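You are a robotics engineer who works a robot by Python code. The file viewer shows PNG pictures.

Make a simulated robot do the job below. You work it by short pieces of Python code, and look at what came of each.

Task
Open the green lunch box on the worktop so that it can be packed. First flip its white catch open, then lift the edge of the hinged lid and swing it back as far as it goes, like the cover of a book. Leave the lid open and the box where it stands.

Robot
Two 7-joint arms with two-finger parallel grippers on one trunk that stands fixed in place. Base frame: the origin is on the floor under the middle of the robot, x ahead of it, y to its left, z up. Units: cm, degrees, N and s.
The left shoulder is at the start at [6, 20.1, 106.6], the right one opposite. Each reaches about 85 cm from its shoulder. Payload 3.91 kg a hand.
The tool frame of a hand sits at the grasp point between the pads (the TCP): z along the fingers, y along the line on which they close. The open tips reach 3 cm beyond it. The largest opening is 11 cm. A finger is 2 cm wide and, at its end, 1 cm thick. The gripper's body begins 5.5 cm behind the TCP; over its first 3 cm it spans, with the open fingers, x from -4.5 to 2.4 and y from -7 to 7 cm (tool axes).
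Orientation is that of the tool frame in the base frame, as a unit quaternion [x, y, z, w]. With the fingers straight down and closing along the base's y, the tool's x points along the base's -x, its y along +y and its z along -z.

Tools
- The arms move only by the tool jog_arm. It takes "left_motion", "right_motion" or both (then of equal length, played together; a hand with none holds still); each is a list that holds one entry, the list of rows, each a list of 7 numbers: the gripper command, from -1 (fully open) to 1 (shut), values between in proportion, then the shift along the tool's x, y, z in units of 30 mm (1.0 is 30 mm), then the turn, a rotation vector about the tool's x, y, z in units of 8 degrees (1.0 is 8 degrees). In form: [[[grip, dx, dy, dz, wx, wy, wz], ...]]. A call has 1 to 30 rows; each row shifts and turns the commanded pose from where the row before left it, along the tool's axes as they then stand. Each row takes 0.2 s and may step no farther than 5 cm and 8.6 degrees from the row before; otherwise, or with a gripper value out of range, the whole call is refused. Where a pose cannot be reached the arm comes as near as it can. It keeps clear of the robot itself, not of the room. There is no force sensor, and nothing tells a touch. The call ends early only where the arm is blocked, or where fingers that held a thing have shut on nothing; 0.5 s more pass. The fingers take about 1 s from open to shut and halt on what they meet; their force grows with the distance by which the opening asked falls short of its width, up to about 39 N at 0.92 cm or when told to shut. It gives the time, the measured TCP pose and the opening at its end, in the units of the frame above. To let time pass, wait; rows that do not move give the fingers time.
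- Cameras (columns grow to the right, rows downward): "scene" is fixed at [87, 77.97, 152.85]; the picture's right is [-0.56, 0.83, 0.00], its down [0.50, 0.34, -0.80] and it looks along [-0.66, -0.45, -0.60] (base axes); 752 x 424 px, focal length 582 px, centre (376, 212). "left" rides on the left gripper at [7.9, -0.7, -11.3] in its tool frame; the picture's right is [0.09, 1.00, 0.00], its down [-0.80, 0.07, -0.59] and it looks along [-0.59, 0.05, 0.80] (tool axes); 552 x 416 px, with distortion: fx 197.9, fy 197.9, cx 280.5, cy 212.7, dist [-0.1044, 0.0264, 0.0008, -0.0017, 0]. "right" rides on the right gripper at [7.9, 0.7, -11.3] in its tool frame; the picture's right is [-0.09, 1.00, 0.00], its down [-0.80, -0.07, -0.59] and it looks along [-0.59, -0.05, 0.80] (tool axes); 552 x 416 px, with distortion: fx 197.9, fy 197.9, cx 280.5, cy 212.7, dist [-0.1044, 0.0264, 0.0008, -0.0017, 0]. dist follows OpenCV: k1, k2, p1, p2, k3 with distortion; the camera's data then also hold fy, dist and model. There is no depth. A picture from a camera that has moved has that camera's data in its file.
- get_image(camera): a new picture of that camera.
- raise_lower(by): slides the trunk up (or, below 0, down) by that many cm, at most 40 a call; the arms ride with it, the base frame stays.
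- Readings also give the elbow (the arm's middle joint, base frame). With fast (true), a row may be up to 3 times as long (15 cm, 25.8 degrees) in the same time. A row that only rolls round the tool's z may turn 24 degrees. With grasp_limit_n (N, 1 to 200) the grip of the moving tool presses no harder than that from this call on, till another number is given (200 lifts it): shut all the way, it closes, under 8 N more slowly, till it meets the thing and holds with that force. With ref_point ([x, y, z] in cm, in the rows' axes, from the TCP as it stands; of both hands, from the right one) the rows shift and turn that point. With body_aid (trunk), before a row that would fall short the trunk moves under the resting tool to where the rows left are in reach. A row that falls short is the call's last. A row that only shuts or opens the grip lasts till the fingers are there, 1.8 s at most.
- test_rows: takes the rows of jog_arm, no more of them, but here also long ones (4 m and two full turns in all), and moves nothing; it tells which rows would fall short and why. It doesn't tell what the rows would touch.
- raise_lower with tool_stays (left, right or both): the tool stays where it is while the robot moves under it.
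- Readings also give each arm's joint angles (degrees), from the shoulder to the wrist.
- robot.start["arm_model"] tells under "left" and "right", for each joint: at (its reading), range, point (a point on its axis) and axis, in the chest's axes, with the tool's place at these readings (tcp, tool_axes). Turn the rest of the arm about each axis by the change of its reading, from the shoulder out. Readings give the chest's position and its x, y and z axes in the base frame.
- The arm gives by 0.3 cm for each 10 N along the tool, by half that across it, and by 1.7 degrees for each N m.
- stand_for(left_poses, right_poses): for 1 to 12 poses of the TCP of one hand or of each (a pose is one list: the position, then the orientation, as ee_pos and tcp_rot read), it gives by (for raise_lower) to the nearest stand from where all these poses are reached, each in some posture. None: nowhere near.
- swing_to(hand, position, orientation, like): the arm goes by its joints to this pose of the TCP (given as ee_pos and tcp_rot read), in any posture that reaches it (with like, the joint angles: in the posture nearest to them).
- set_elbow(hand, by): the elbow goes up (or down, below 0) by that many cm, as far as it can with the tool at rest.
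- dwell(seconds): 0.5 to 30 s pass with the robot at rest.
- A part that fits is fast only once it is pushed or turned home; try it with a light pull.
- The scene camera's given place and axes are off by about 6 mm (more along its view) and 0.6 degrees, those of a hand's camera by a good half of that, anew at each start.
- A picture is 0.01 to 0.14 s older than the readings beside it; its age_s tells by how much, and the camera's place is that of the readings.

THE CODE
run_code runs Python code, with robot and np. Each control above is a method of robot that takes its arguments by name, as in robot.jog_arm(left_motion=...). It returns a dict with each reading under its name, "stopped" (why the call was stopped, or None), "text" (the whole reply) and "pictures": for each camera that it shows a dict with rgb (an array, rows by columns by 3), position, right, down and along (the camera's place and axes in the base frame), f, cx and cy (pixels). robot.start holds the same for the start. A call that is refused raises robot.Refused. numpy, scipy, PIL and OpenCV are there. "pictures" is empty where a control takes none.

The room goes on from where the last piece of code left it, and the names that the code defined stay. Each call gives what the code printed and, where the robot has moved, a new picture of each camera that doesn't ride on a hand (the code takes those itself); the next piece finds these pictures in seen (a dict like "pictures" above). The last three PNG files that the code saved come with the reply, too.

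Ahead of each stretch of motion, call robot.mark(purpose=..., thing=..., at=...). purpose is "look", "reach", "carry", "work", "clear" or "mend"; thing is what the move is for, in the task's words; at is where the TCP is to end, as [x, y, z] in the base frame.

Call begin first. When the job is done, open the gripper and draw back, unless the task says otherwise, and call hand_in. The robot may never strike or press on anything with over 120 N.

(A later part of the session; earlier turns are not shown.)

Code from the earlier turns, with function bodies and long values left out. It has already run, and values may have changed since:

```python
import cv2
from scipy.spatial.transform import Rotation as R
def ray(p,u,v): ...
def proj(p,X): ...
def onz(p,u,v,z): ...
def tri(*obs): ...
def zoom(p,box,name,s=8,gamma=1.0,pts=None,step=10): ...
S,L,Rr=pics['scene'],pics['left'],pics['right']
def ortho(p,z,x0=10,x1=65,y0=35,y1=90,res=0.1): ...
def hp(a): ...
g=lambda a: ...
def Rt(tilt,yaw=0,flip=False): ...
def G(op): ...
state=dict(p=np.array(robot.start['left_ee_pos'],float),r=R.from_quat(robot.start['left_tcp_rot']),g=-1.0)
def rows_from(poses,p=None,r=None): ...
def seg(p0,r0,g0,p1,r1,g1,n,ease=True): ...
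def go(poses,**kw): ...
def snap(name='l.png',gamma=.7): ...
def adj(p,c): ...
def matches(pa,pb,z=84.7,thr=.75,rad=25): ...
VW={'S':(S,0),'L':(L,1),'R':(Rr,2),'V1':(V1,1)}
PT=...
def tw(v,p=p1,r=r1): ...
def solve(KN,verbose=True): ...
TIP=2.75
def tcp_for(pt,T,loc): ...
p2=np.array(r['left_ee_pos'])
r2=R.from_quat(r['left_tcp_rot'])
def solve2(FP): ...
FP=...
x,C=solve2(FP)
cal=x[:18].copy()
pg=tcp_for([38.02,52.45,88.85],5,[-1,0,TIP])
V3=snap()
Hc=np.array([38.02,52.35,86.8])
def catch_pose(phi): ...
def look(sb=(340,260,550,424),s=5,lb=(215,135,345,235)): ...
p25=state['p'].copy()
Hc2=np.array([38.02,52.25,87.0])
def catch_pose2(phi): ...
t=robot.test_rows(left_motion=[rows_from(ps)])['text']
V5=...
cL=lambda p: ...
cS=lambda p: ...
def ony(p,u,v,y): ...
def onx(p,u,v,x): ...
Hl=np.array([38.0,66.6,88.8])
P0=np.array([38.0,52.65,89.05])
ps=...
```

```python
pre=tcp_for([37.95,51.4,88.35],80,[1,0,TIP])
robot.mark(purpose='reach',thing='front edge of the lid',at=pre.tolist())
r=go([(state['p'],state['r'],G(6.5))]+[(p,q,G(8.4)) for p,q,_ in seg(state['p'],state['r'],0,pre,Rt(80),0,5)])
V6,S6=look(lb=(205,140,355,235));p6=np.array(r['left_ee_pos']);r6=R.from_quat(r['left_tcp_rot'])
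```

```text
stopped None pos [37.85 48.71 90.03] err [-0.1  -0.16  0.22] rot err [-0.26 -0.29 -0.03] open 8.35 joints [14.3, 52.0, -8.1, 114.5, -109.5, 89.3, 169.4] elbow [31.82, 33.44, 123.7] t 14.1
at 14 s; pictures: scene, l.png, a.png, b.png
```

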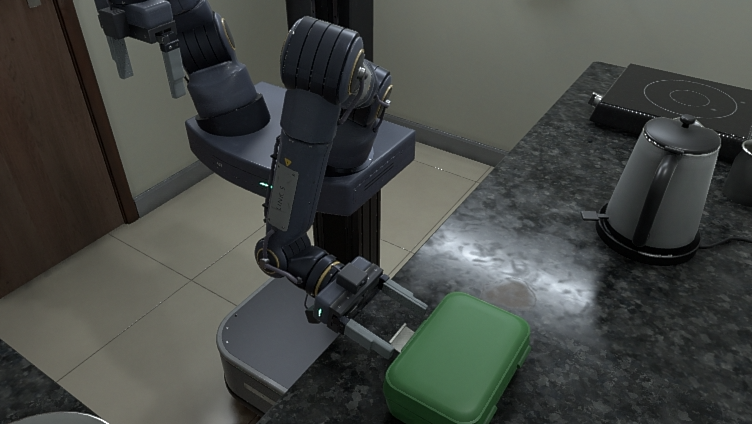

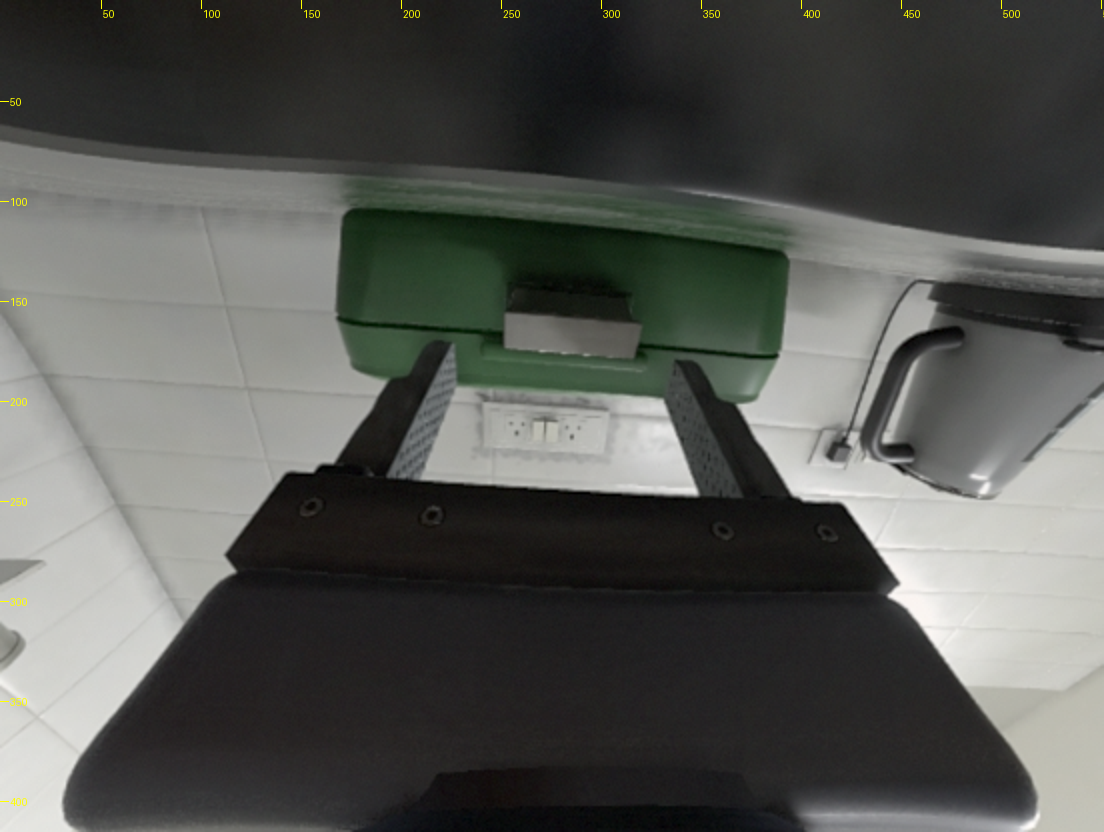

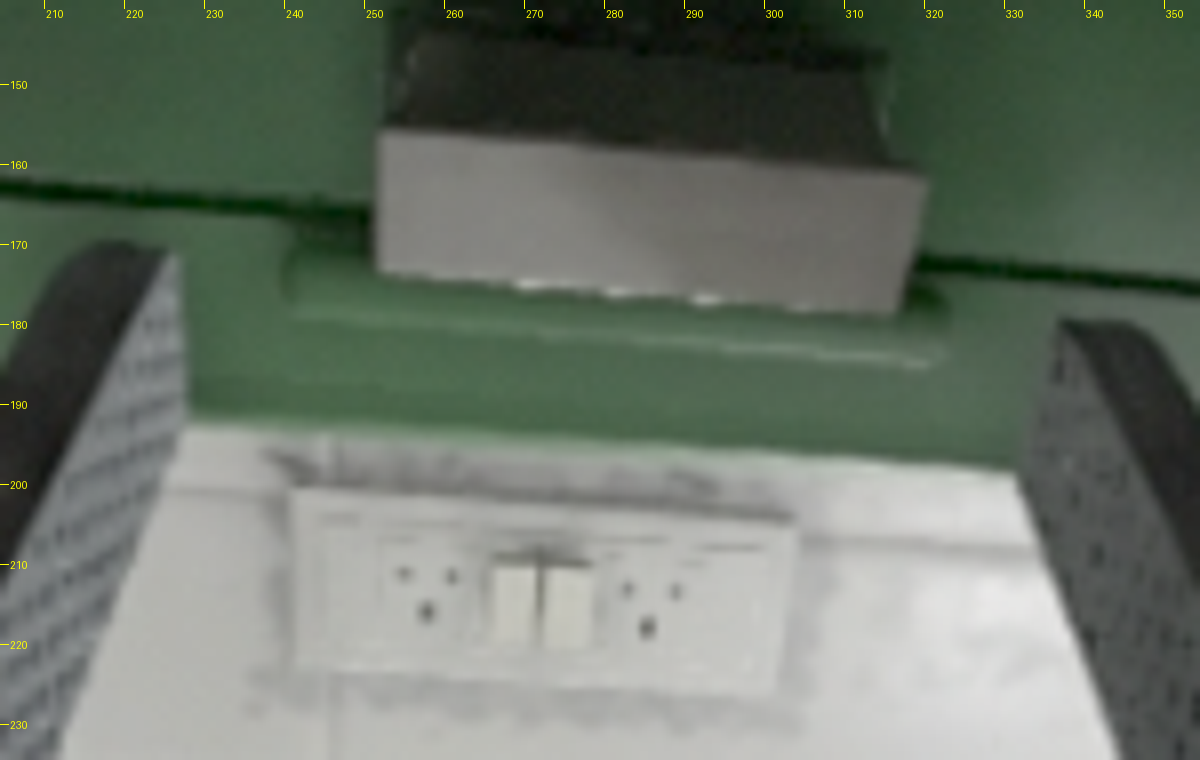

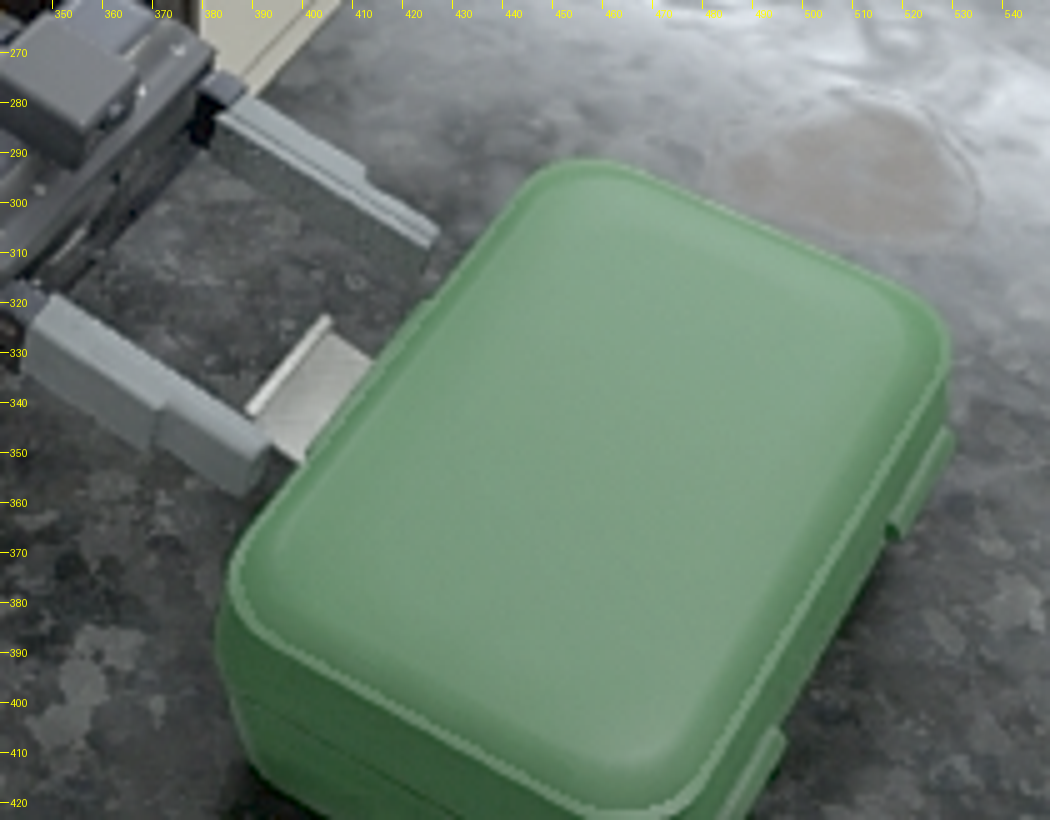

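```python
def avg(cam,n=6):
    ps=[robot.get_image(camera=cam)['pictures'][cam] for _ in range(n)]
    q=dict(ps[-1]);q['rgb']=np.mean([p['rgb'] for p in ps],0).astype(np.uint8);return q
def stretch(p,box):
    q=dict(p);a=p['rgb'].astype(float);c=a[box[1]:box[3],box[0]:box[2]]
    lo,hi=np.percentile(c,1),np.percentile(c,99);q['rgb']=np.clip((a-lo)/(hi-lo)*255,0,255).astype(np.uint8);return q
V6=avg('left');S6=avg('scene')
b=(220,155,345,192);zoom(stretch(V6,b),b,'a.png',s=12,gamma=.9)
b=(400,295,450,340);zoom(stretch(S6,b),b,'b.png',s=18,gamma=.7)
c6=cL(V6);s6=cS(S6)
for y in [52.3,52.5,53.1]:
    print(y,[ony(c6,*uv,y) for uv in [(240,178.5),(240,171.5),(323,185.3),(323.3,178),(235,165),(326,173)]])
# shift of the box in the scene picture
g0=cv2.cvtColor(S['rgb'],cv2.COLOR_RGB2LAB)[...,1].astype(np.float32);g1=cv2.cvtColor(S6['rgb'],cv2.COLOR_RGB2LAB)[...,1].astype(np.float32)
W=np.eye(2,3,dtype=np.float32)
cc,W=cv2.findTransformECC(g0[280:424,370:545],g1[280:424,370:545],W,cv2.MOTION_EUCLIDEAN)
for uv in [(425.6,320.3),(403,348),(519,367.5),(496,408)]:
    n=W@np.array([uv[0]-370,uv[1]-280,1])+[370,280]
    print(n,onz(s6,*n,89)-onz(s6,*uv,89))
for v in [(1,4.18,TIP),(-1,4.18,TIP),(1,-4.18,TIP),(-1,-4.18,TIP)]:
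    X=tw(v,p6,r6);print(X,proj(s6,X),proj(c6,X))
```

```text
52.3 [array([41.29, 52.3 , 89.36]), array([41.29, 52.3 , 88.78]), array([34.44, 52.3 , 89.38]), array([34.52, 52.3 , 88.76]), array([41.69, 52.3 , 88.28]), array([34.38, 52.3 , 88.32])]
52.5 [array([41.32, 52.5 , 89.43]), array([41.33, 52.5 , 88.84]), array([34.38, 52.5 , 89.45]), array([34.47, 52.5 , 88.81]), array([41.73, 52.5 , 88.33]), array([34.32, 52.5 , 88.37])]
53.1 [array([41.42, 53.1 , 89.62]), array([41.43, 53.1 , 89.  ]), array([34.22, 53.1 , 89.64]), array([34.31, 53.1 , 88.98]), array([41.84, 53.1 , 88.48]), array([34.16, 53.1 , 88.52])]
[424.47 318.76] [-0.17 -0.29  0.  ]
[401.86 346.45] [-0.15 -0.28  0.  ]
[517.85 366.  ] [-0.15 -0.23  0.  ]
[494.83 406.49] [-0.12 -0.21  0.  ]
[33.68 51.24 88.53] [[420.33 316.3 ]] [[337.4  180.21]]
[33.67 51.6  90.5 ] [[423.17 308.05]] [[331.43 201.7 ]]
[42.04 51.24 88.58] [[390.48 353.27]] [[227.65 171.88]]
[42.03 51.59 90.55] [[393.02 345.06]] [[229.37 194.61]]
at 14 s; pictures: a.png, b.png
```

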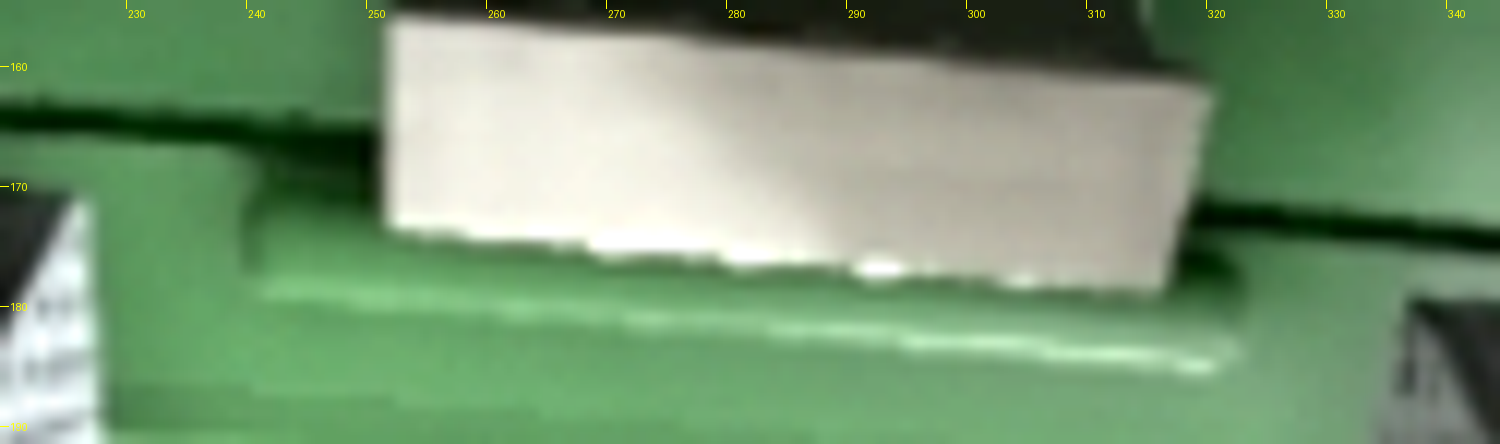

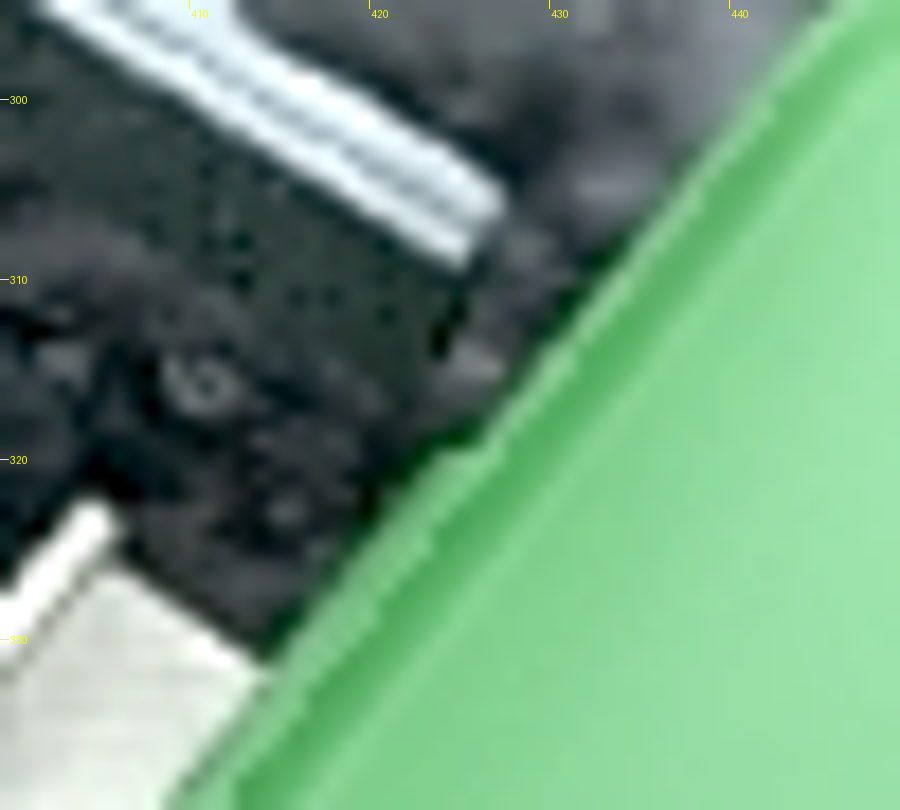

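```python
b=(375,305,430,365);zoom(stretch(S6,b),b,'a.png',s=16,gamma=.7)
VW['V6']=(V6,1)
PT['lip6n']={'S':(424.4,319.4),'V6':(322.8,185.5)}
PT['hook6n']={'S':(404.7,321.9),'V6':(316.7,178.9)}
PT['hook6f']={'S':(388.5,341.2),'V6':(251.5,173.3)}
FP+= [('S',(p6,r6),(-1,4.18),(425.3,309.3)),('V6',(p6,r6),(1,4.18),(336.5,179.3)),('V6',(p6,r6),(1,-4.18),(226.8,170.5))]
x,C=solve2(FP)
for z in [90.3,90.5,90.7]:print(onz(C['S'],425.3,309.3,z))
```

```text
rms 0.48592615337471773 
 [[-0.11 -0.07 -0.79 -0.3   0.76  0.07]
 [-0.05 -0.15  0.52 -0.45 -0.02  0.3 ]
 [-0.04 -0.21  0.51 -0.24 -0.18 -0.32]] z,tip,hw [83.99  2.85  0.96] 
fp res [-0.55  0.61 -0.66  0.4  -0.28 -0.5  -2.1  -0.69 -2.1  -0.01 -0.51  1.53
 -0.91 -0.14 -0.18 -1.72  1.42 -1.08 -0.59 -1.84  1.65  0.17 -1.97 -0.98
  0.46  1.28  0.96  1.88]
tn [35.79 51.66 89.77]
tf [40.21 51.62 89.82]
in [35.79 53.   89.85]
if [40.21 52.97 89.91]
bn [35.76 52.22 86.57]
bf [40.22 52.13 86.68]
lipn [34.54 52.57 89.24]
lipf [41.49 52.94 88.95]
lipn_in [34.56 53.26 89.42]
lip6n [34.45 52.32 89.37]
hook6n [35.63 49.8  88.15]
hook6f [40.05 49.65 88.09]
[[ 0.    0.02  0.02 -0.13 -0.01  0.04]
 [-0.02  0.01 -0.05 -0.    0.    0.02]
 [ 0.06 -0.01 -0.    0.03  0.05  0.  ]
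 [ 0.   -0.    0.    0.01  0.   -0.  ]]
[33.55 51.89 90.3 ]
[33.72 51.98 90.5 ]
[33.9  52.06 90.7 ]
at 14 s; pictures: a.png
```

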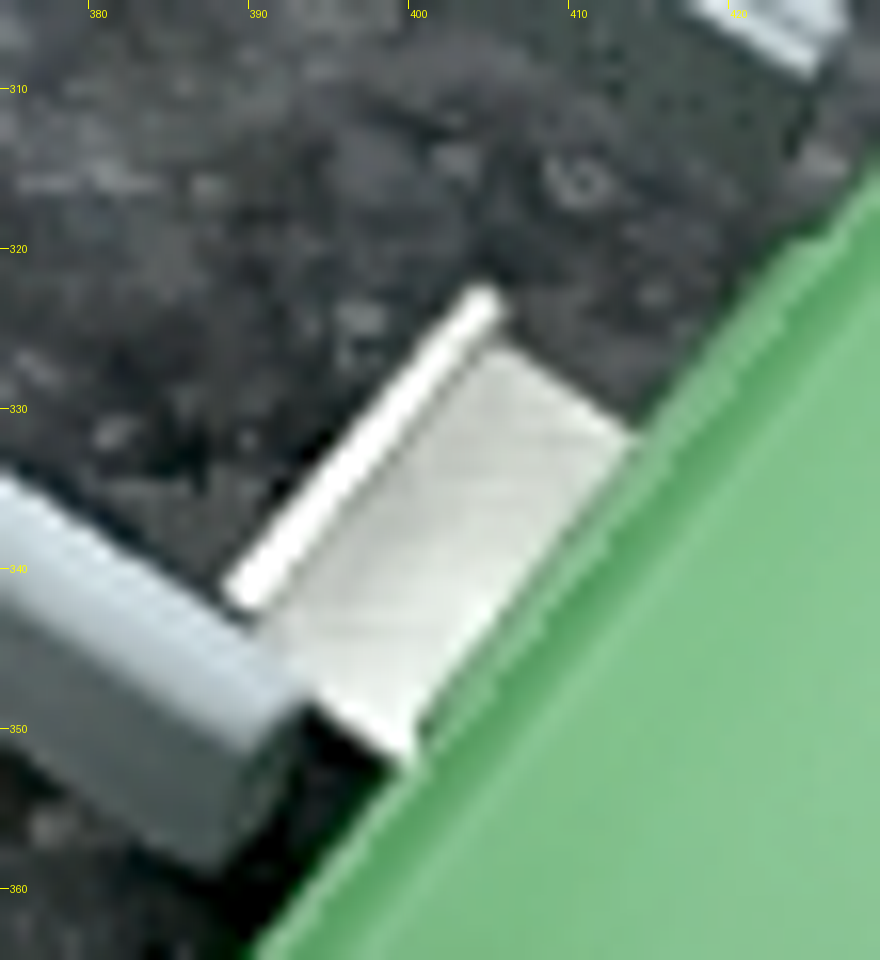

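```python
cal=x[:18].copy();TIP=3.0
comp=np.array([0.1,0.14,-0.2])
T0=86
pl=tcp_for([37.88,52.8,88.65],T0,[1,0,TIP])+comp
print(pl,pl-state['p'])
robot.mark(purpose='reach',thing='front edge of the lid',at=pl.tolist())
r=go(seg(state['p'],state['r'],state['g'],pl,Rt(T0),G(8.0),5)+[(pl,Rt(T0),1.0)],grasp_limit_n=6)
V7,S7=look(lb=(205,140,355,235))
```

```text
[37.98 50.02 89.66] [ 0.03  1.15 -0.16]
stopped None pos [37.85 49.93 89.92] err [-0.13 -0.09  0.26] rot err [-0.3  -0.06  0.06] open 6.97 joints [14.6, 55.7, -10.9, 112.2, -111.2, 93.0, 171.6] elbow [33.02, 33.36, 121.89] t 17.2
at 17 s; pictures: scene, l.png, a.png, b.png
```

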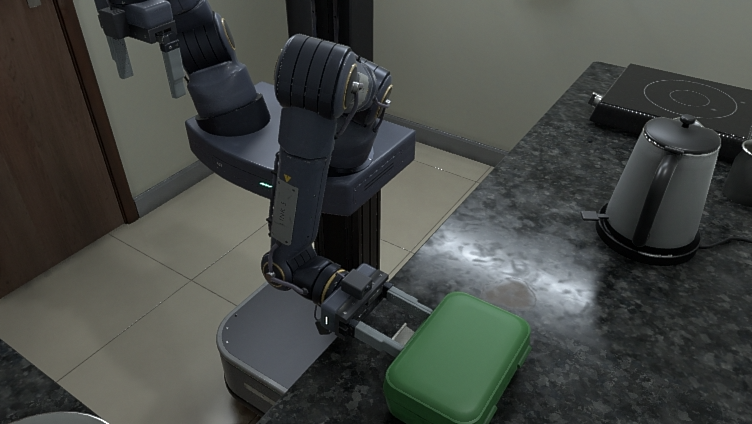

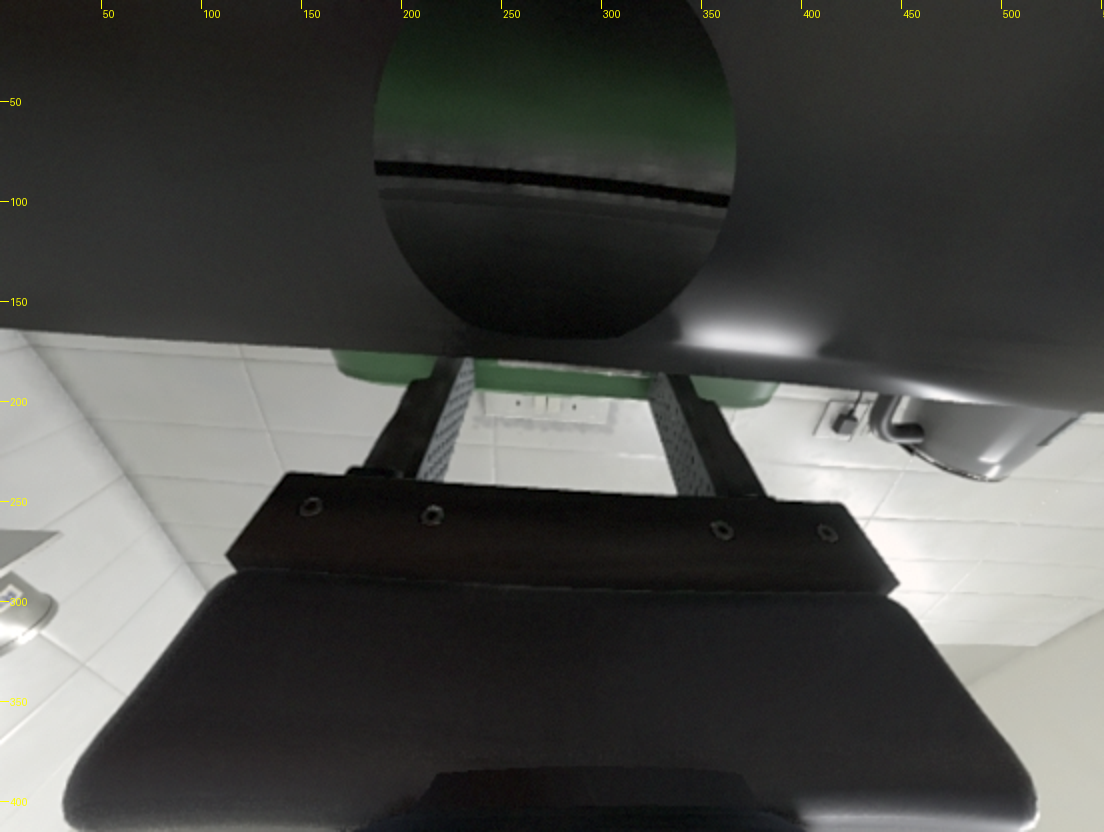

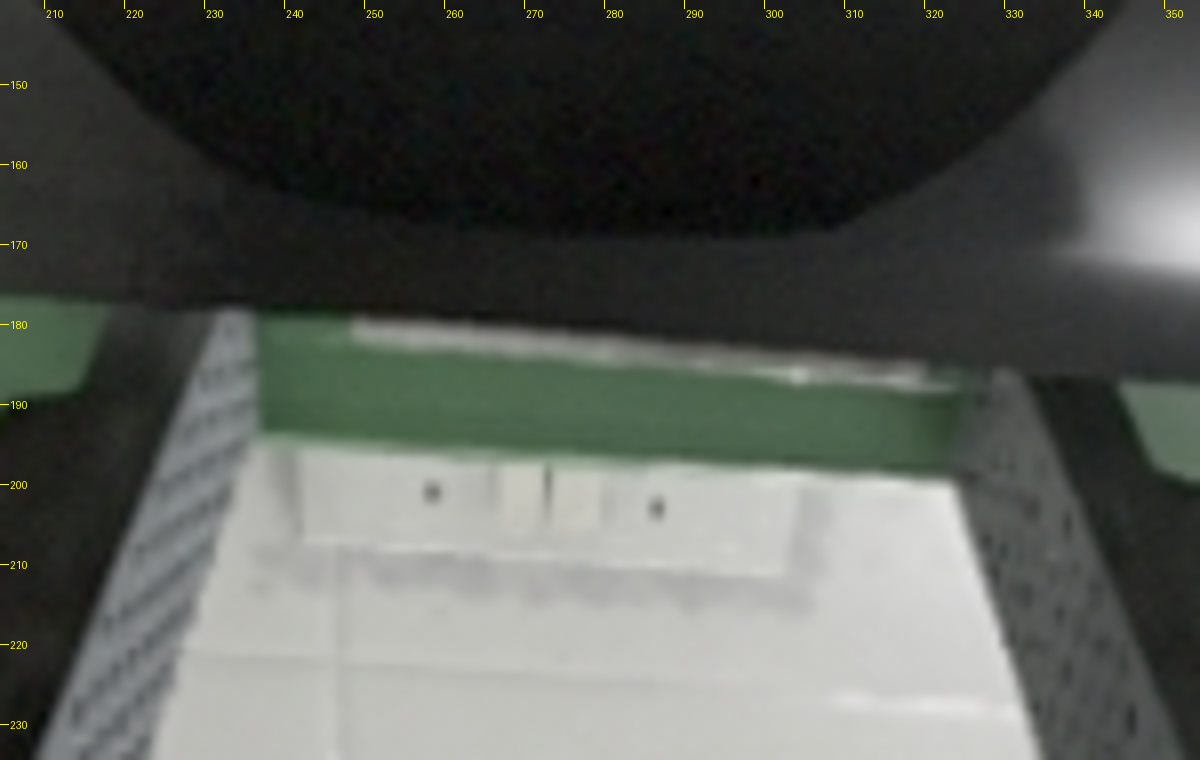

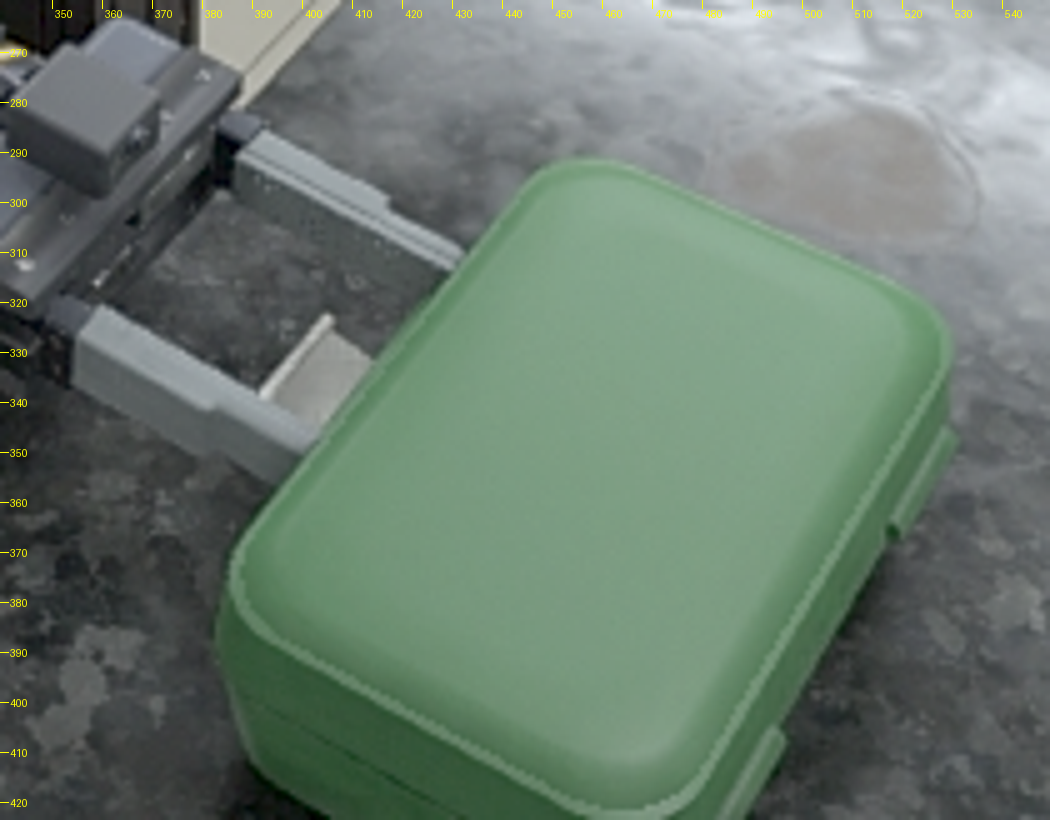

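```python
Hl=np.array([37.88,66.95,88.42])+comp
Pl=np.array([37.88,52.58,89.05])+comp
locP=Rt(T0).inv().apply(Pl-pl);print(locP)
def Tof(th):
    if th<=60:return T0-th
    if th>=88:return T0-74
    d=th-60;return T0-60-(d-d*d/56)
def lid_pose(th):
    P=Hl+R.from_euler('x',-th,degrees=True).apply(Pl-Hl);T=Tof(th)
    return tcp_for(P,T,locP),Rt(T),1.0
print(robot.test_rows(left_motion=[rows_from([lid_pose(a) for a in np.arange(7,197,7)])])['text'])
ps=[lid_pose(a) for a in [2,5,10,16,23,30,37,44,51,56,60]]
robot.mark(purpose='work',thing='hinged lid of the lunch box',at=ps[-1][0].tolist())
r=go(ps)
V8,S8=look(sb=(360,200,600,424),s=4,lb=(205,140,355,235))
```

```text
[0.62 0.   2.75]
left hand would fall short: row 24 (row 24: joint 4 at its end (1 is at the shoulder); short by 1.8 cm and 0.0 degrees; another posture of the arm reaches the last pose; with body_aid the robot looks for a place from which the rows are in reach)
stopped None pos [ 37.77  59.87 103.86] err [-0.21  0.07  0.14] rot err [-0.17  0.16  0.04] open 6.97 joints [36.4, 15.3, -0.1, 88.2, -45.0, 54.7, 73.3] elbow [13.38, 36.13, 135.41] t 19.9
at 20 s; pictures: scene, l.png, a.png, b.png
```

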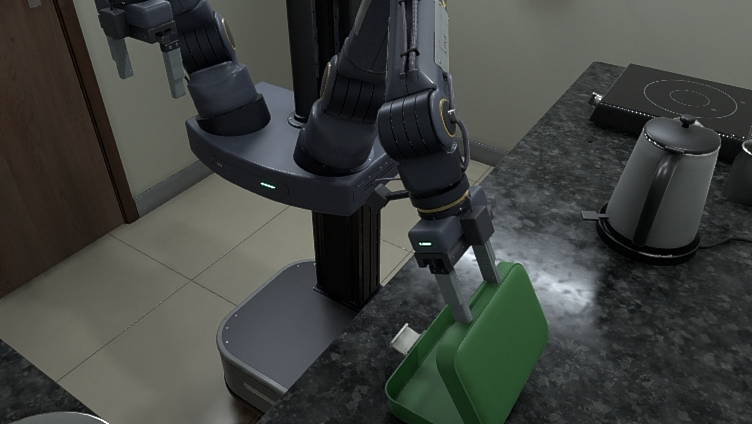

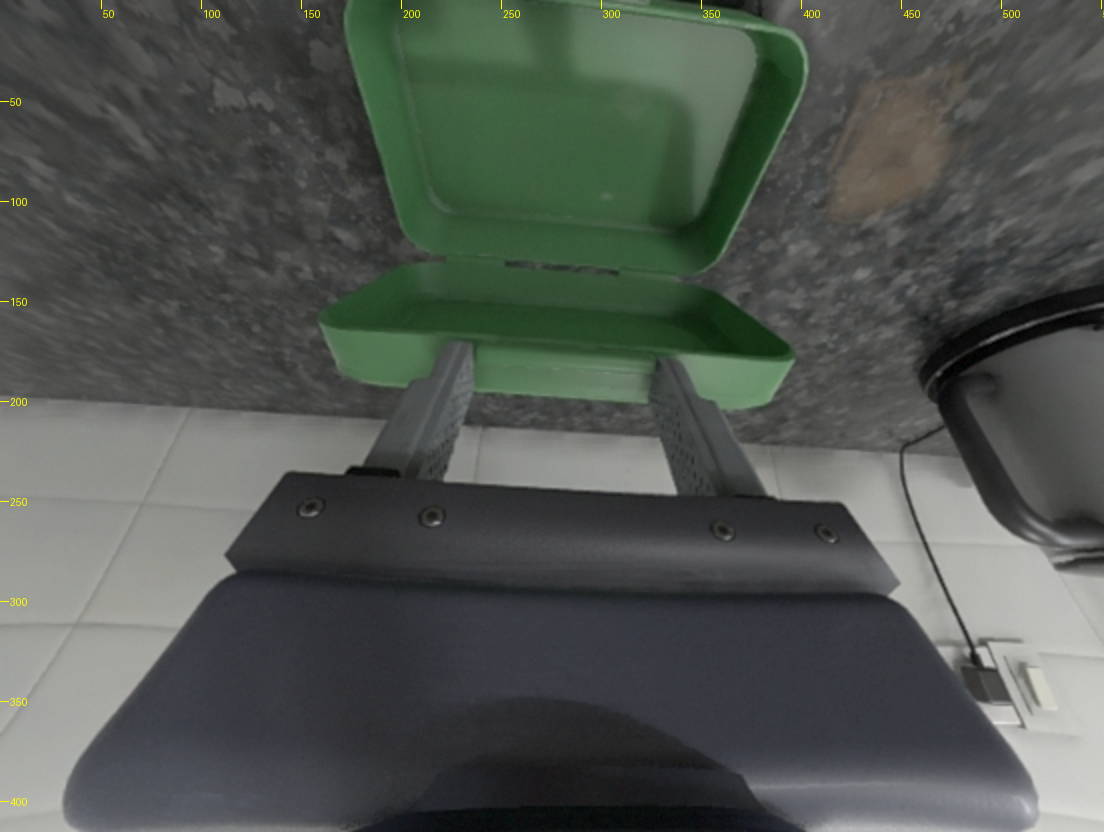

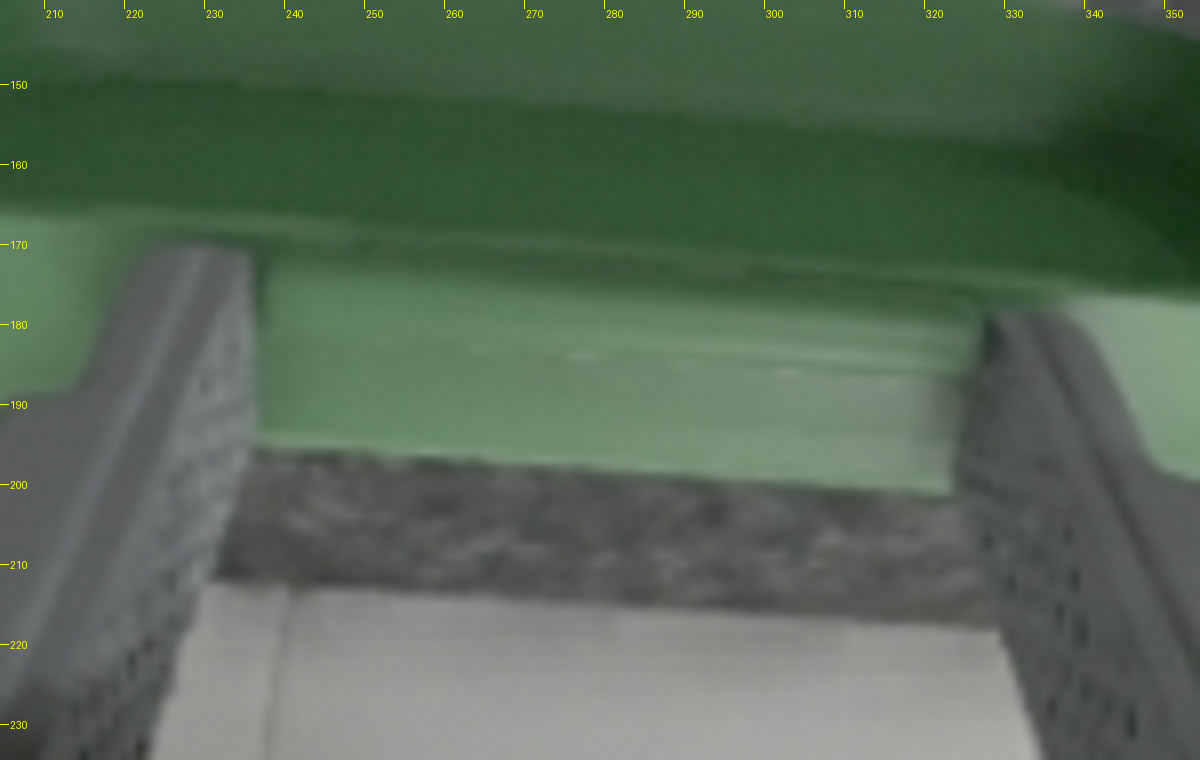

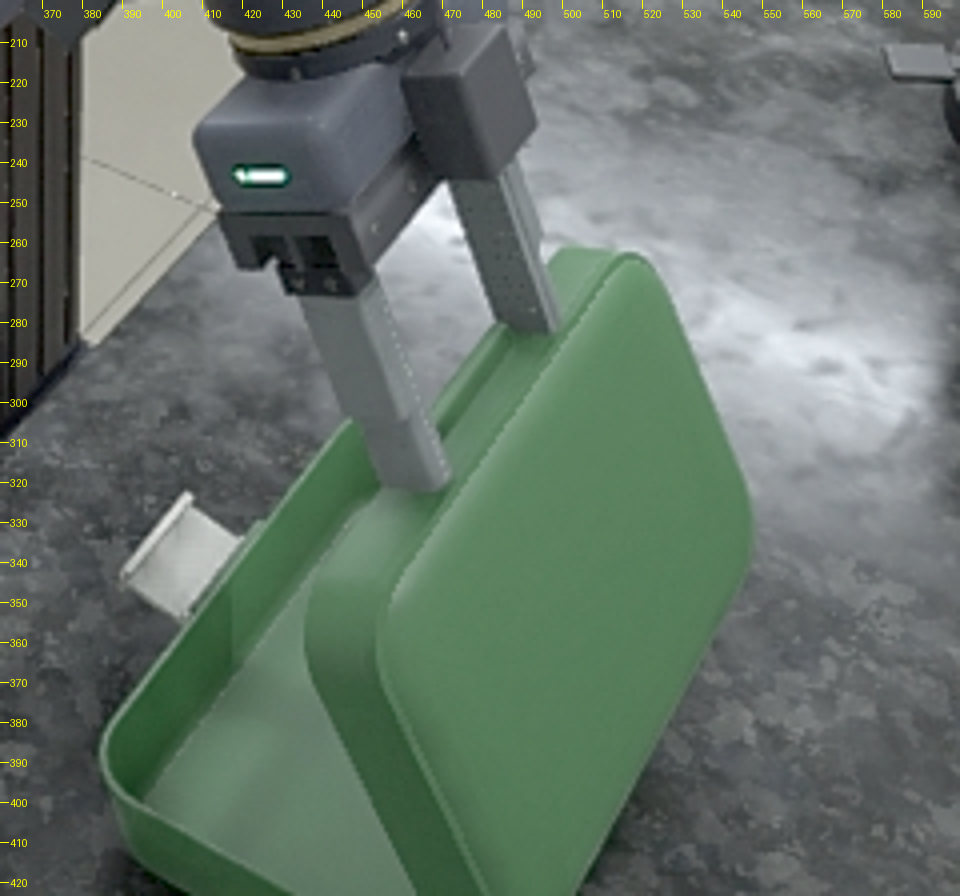

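```python
def mkT(Tend):
    D=2*(26-Tend)
    def f(th):
        if th<=60:return T0-th
        d=min(th-60,D);return 26-(d-d*d/(2*D))
    return f
for Te in [14,15,16,18]:
    Tof=mkT(Te)
    print(Te,robot.test_rows(left_motion=[rows_from([lid_pose(a) for a in np.arange(65,195,5)])])['text'])
Tof=mkT(16)
ps=[lid_pose(a) for a in [63,68,74,81,88,95,101,106,110]]
robot.mark(purpose='work',thing='hinged lid of the lunch box',at=ps[-1][0].tolist())
r=go(ps)
V9,S9=look(sb=(370,200,640,424),s=4,lb=(205,140,355,235))
```

```text
14 every row is in reach
15 every row is in reach
16 every row is in reach
18 every row is in reach
stopped None pos [ 37.83  72.42 104.57] err [-0.15 -0.01  0.25] rot err [ 0.02  0.1  -0.15] open 7.0 joints [50.6, 32.5, 1.3, 49.9, -24.6, 70.2, 42.9] elbow [17.65, 42.91, 128.53] t 22.0
at 22 s; pictures: scene, l.png, a.png, b.png
```

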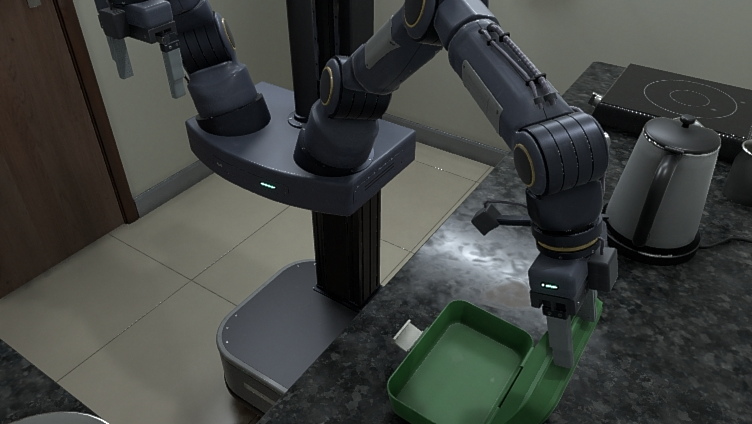

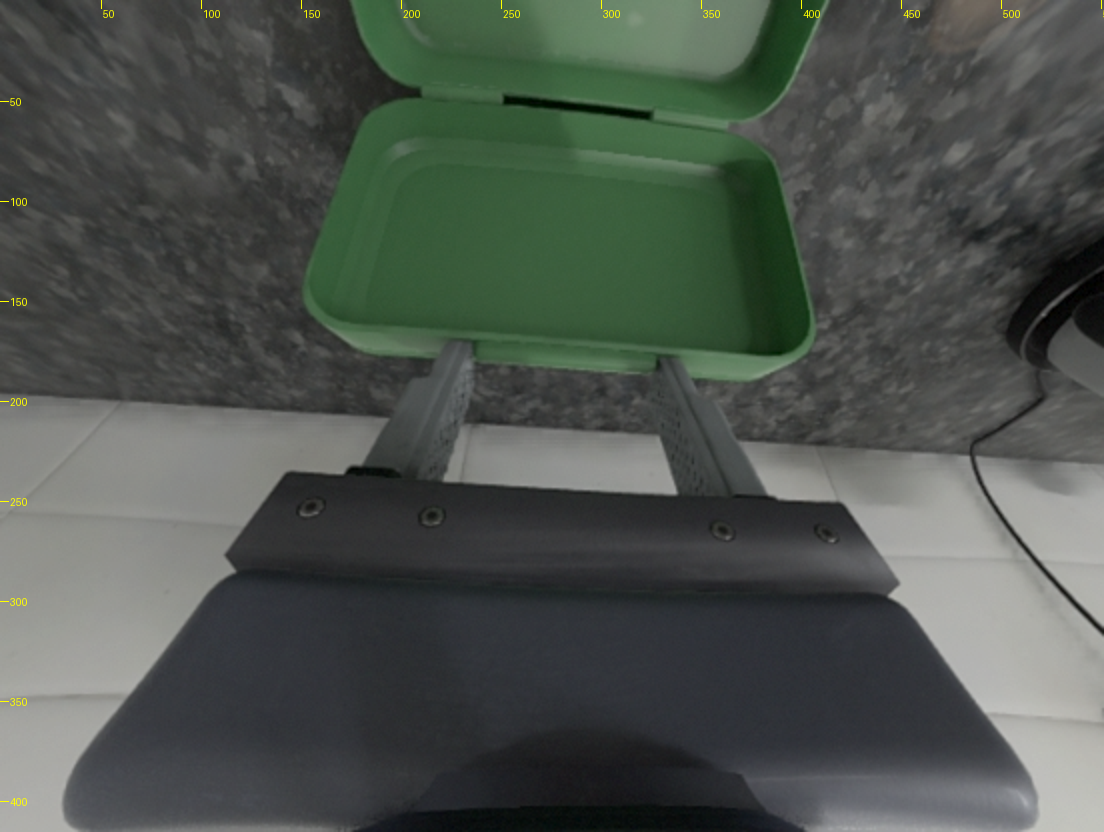

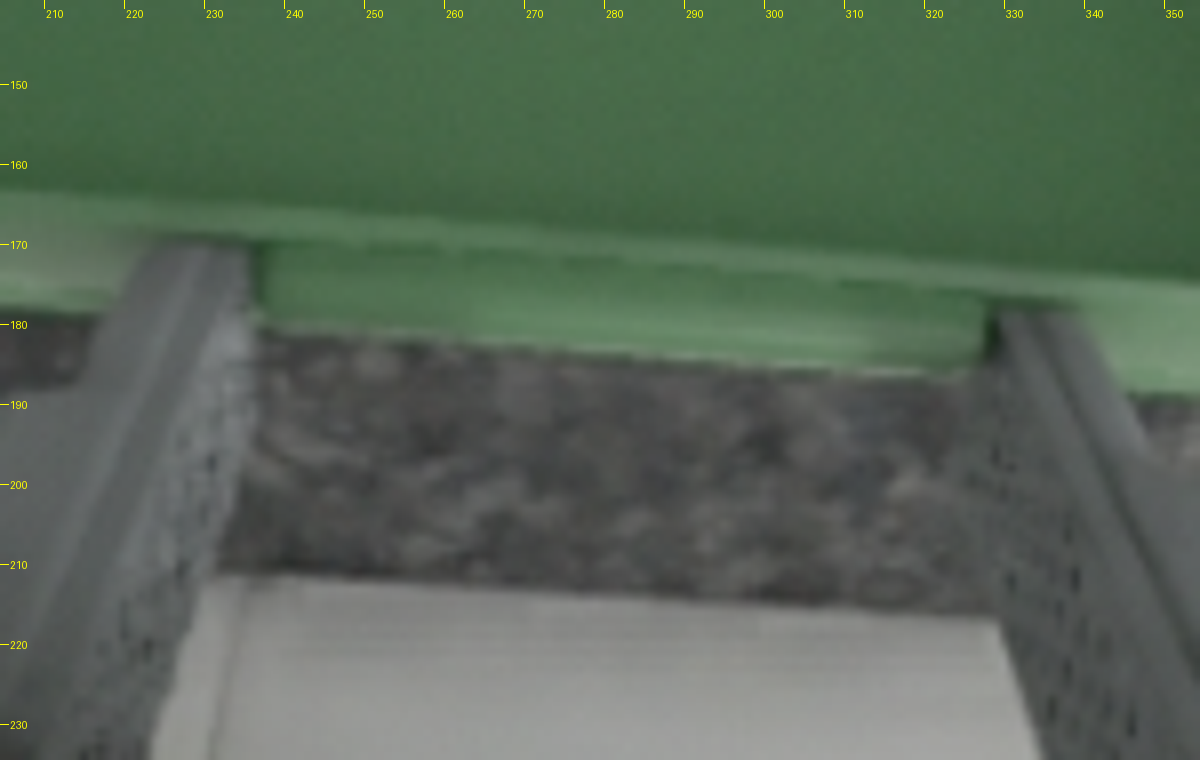

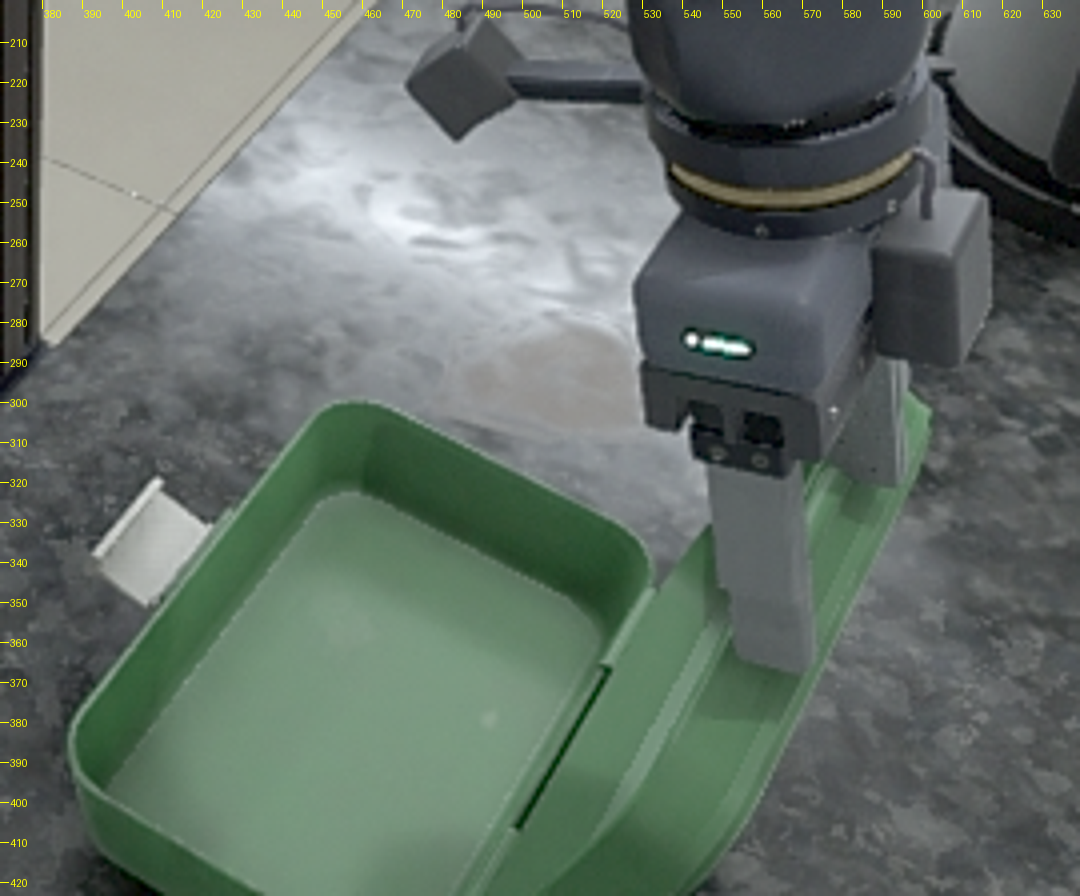

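```python
V9=avg('left');S9=avg('scene')
zoom(S8,(380,290,470,370),'a.png',s=11,gamma=.6)
zoom(S9,(380,290,470,370),'b.png',s=11,gamma=.6)
zoom(V9,(190,25,390,85),'c.png',s=8,gamma=.6)
```

```text
at 22 s; pictures: a.png, b.png, c.png
```

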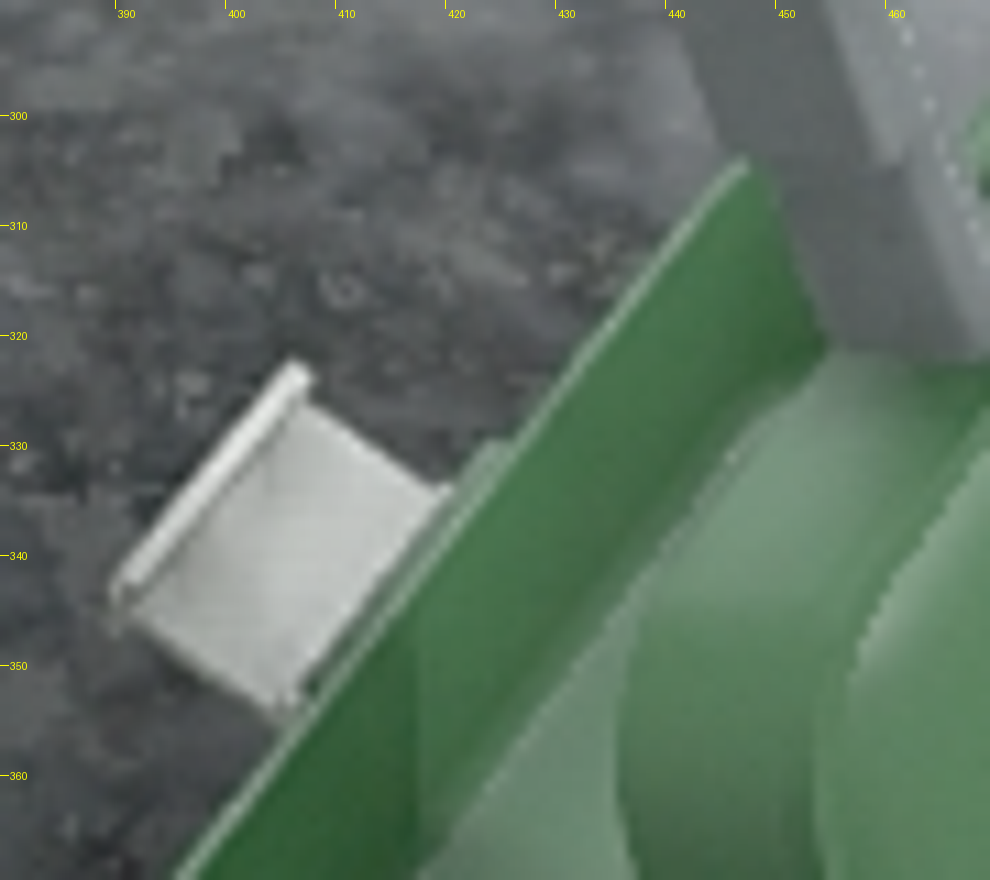

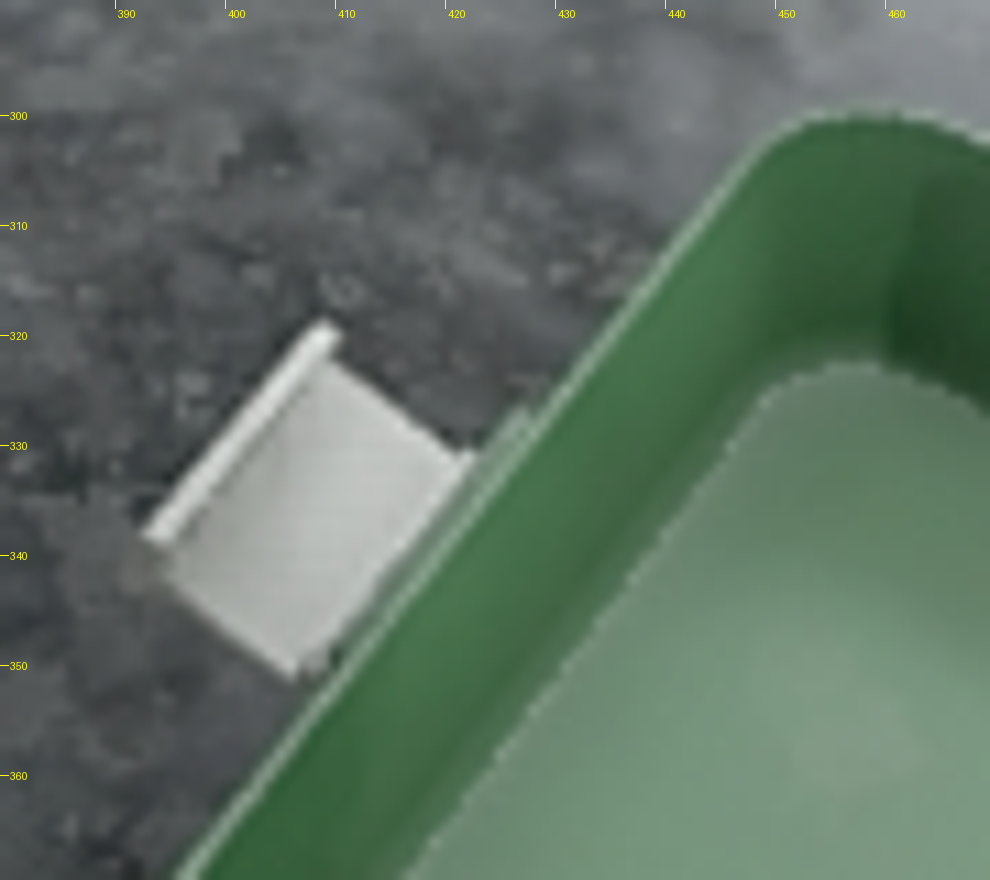

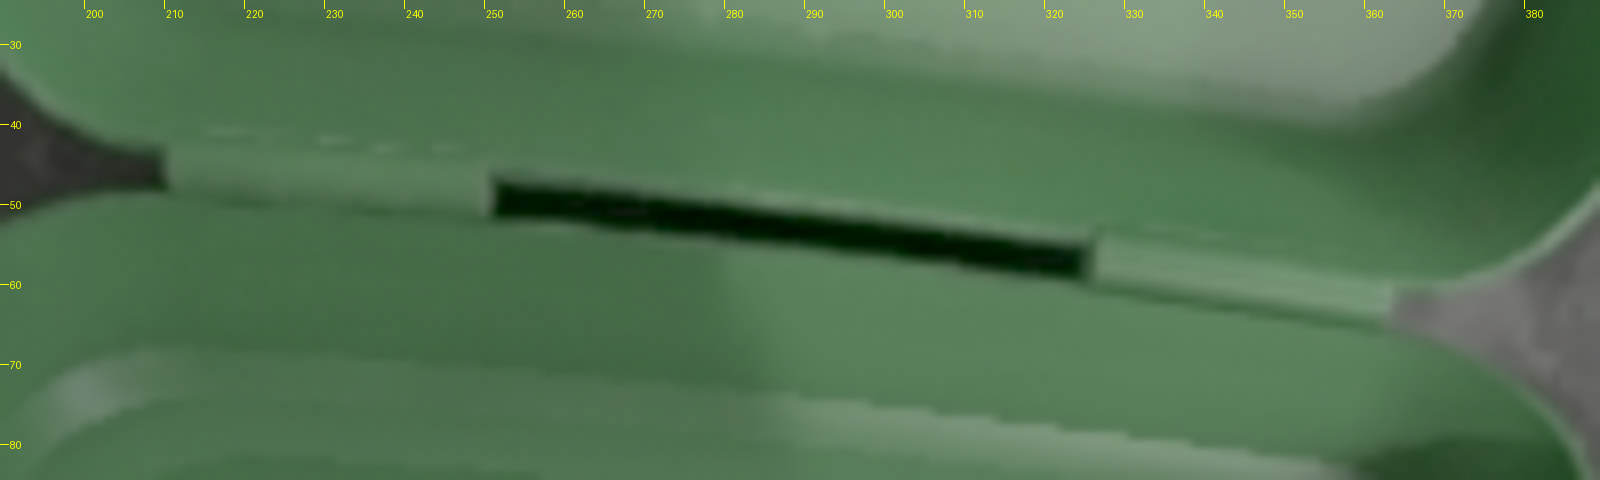

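```python
s=cS(S9)
for nm,uv in [('S6',(404.7,321.9)),('S8',(406.2,321.9)),('S9',(409,318.4))]:
    print(nm,onx(s,*uv,35.63))
for nm,uv in [('S8',(424,329.3)),('S9',(426.8,326.3))]:
    print(nm,onx(s,*uv,35.4))
print('hinge ends',tri((s,521,366),(cL(V9),326,56.5)),tri((s,498.7,406.5),(cL(V9),251,48.5)))
zoom(V8,(210,110,360,160),'a.png',s=9,gamma=.6)
zoom(S9,(480,330,560,424),'b.png',s=9,gamma=.6)
print(onz(cL(V8),252.5,131,88.5),onz(cL(V8),309,135,88.5))
print(onz(cL(V9),251,48.5,88.5),onz(cL(V9),326,56.5,88.5))
```

```text
S6 [35.63 49.7  88.15]
S8 [35.63 49.96 88.31]
S9 [35.63 50.39 89.33]
S8 [35.4  52.85 88.29]
S9 [35.4  53.26 89.19]
hinge ends (array([33.77, 67.27, 88.36]), [0.05, 0.05]) (array([41.48, 67.3 , 88.42]), [0.0, 0.0])
[41.58 66.8  88.5 ] [33.87 66.67 88.5 ]
[41.47 67.28 88.5 ] [33.77 67.29 88.5 ]
at 22 s; pictures: a.png, b.png
```

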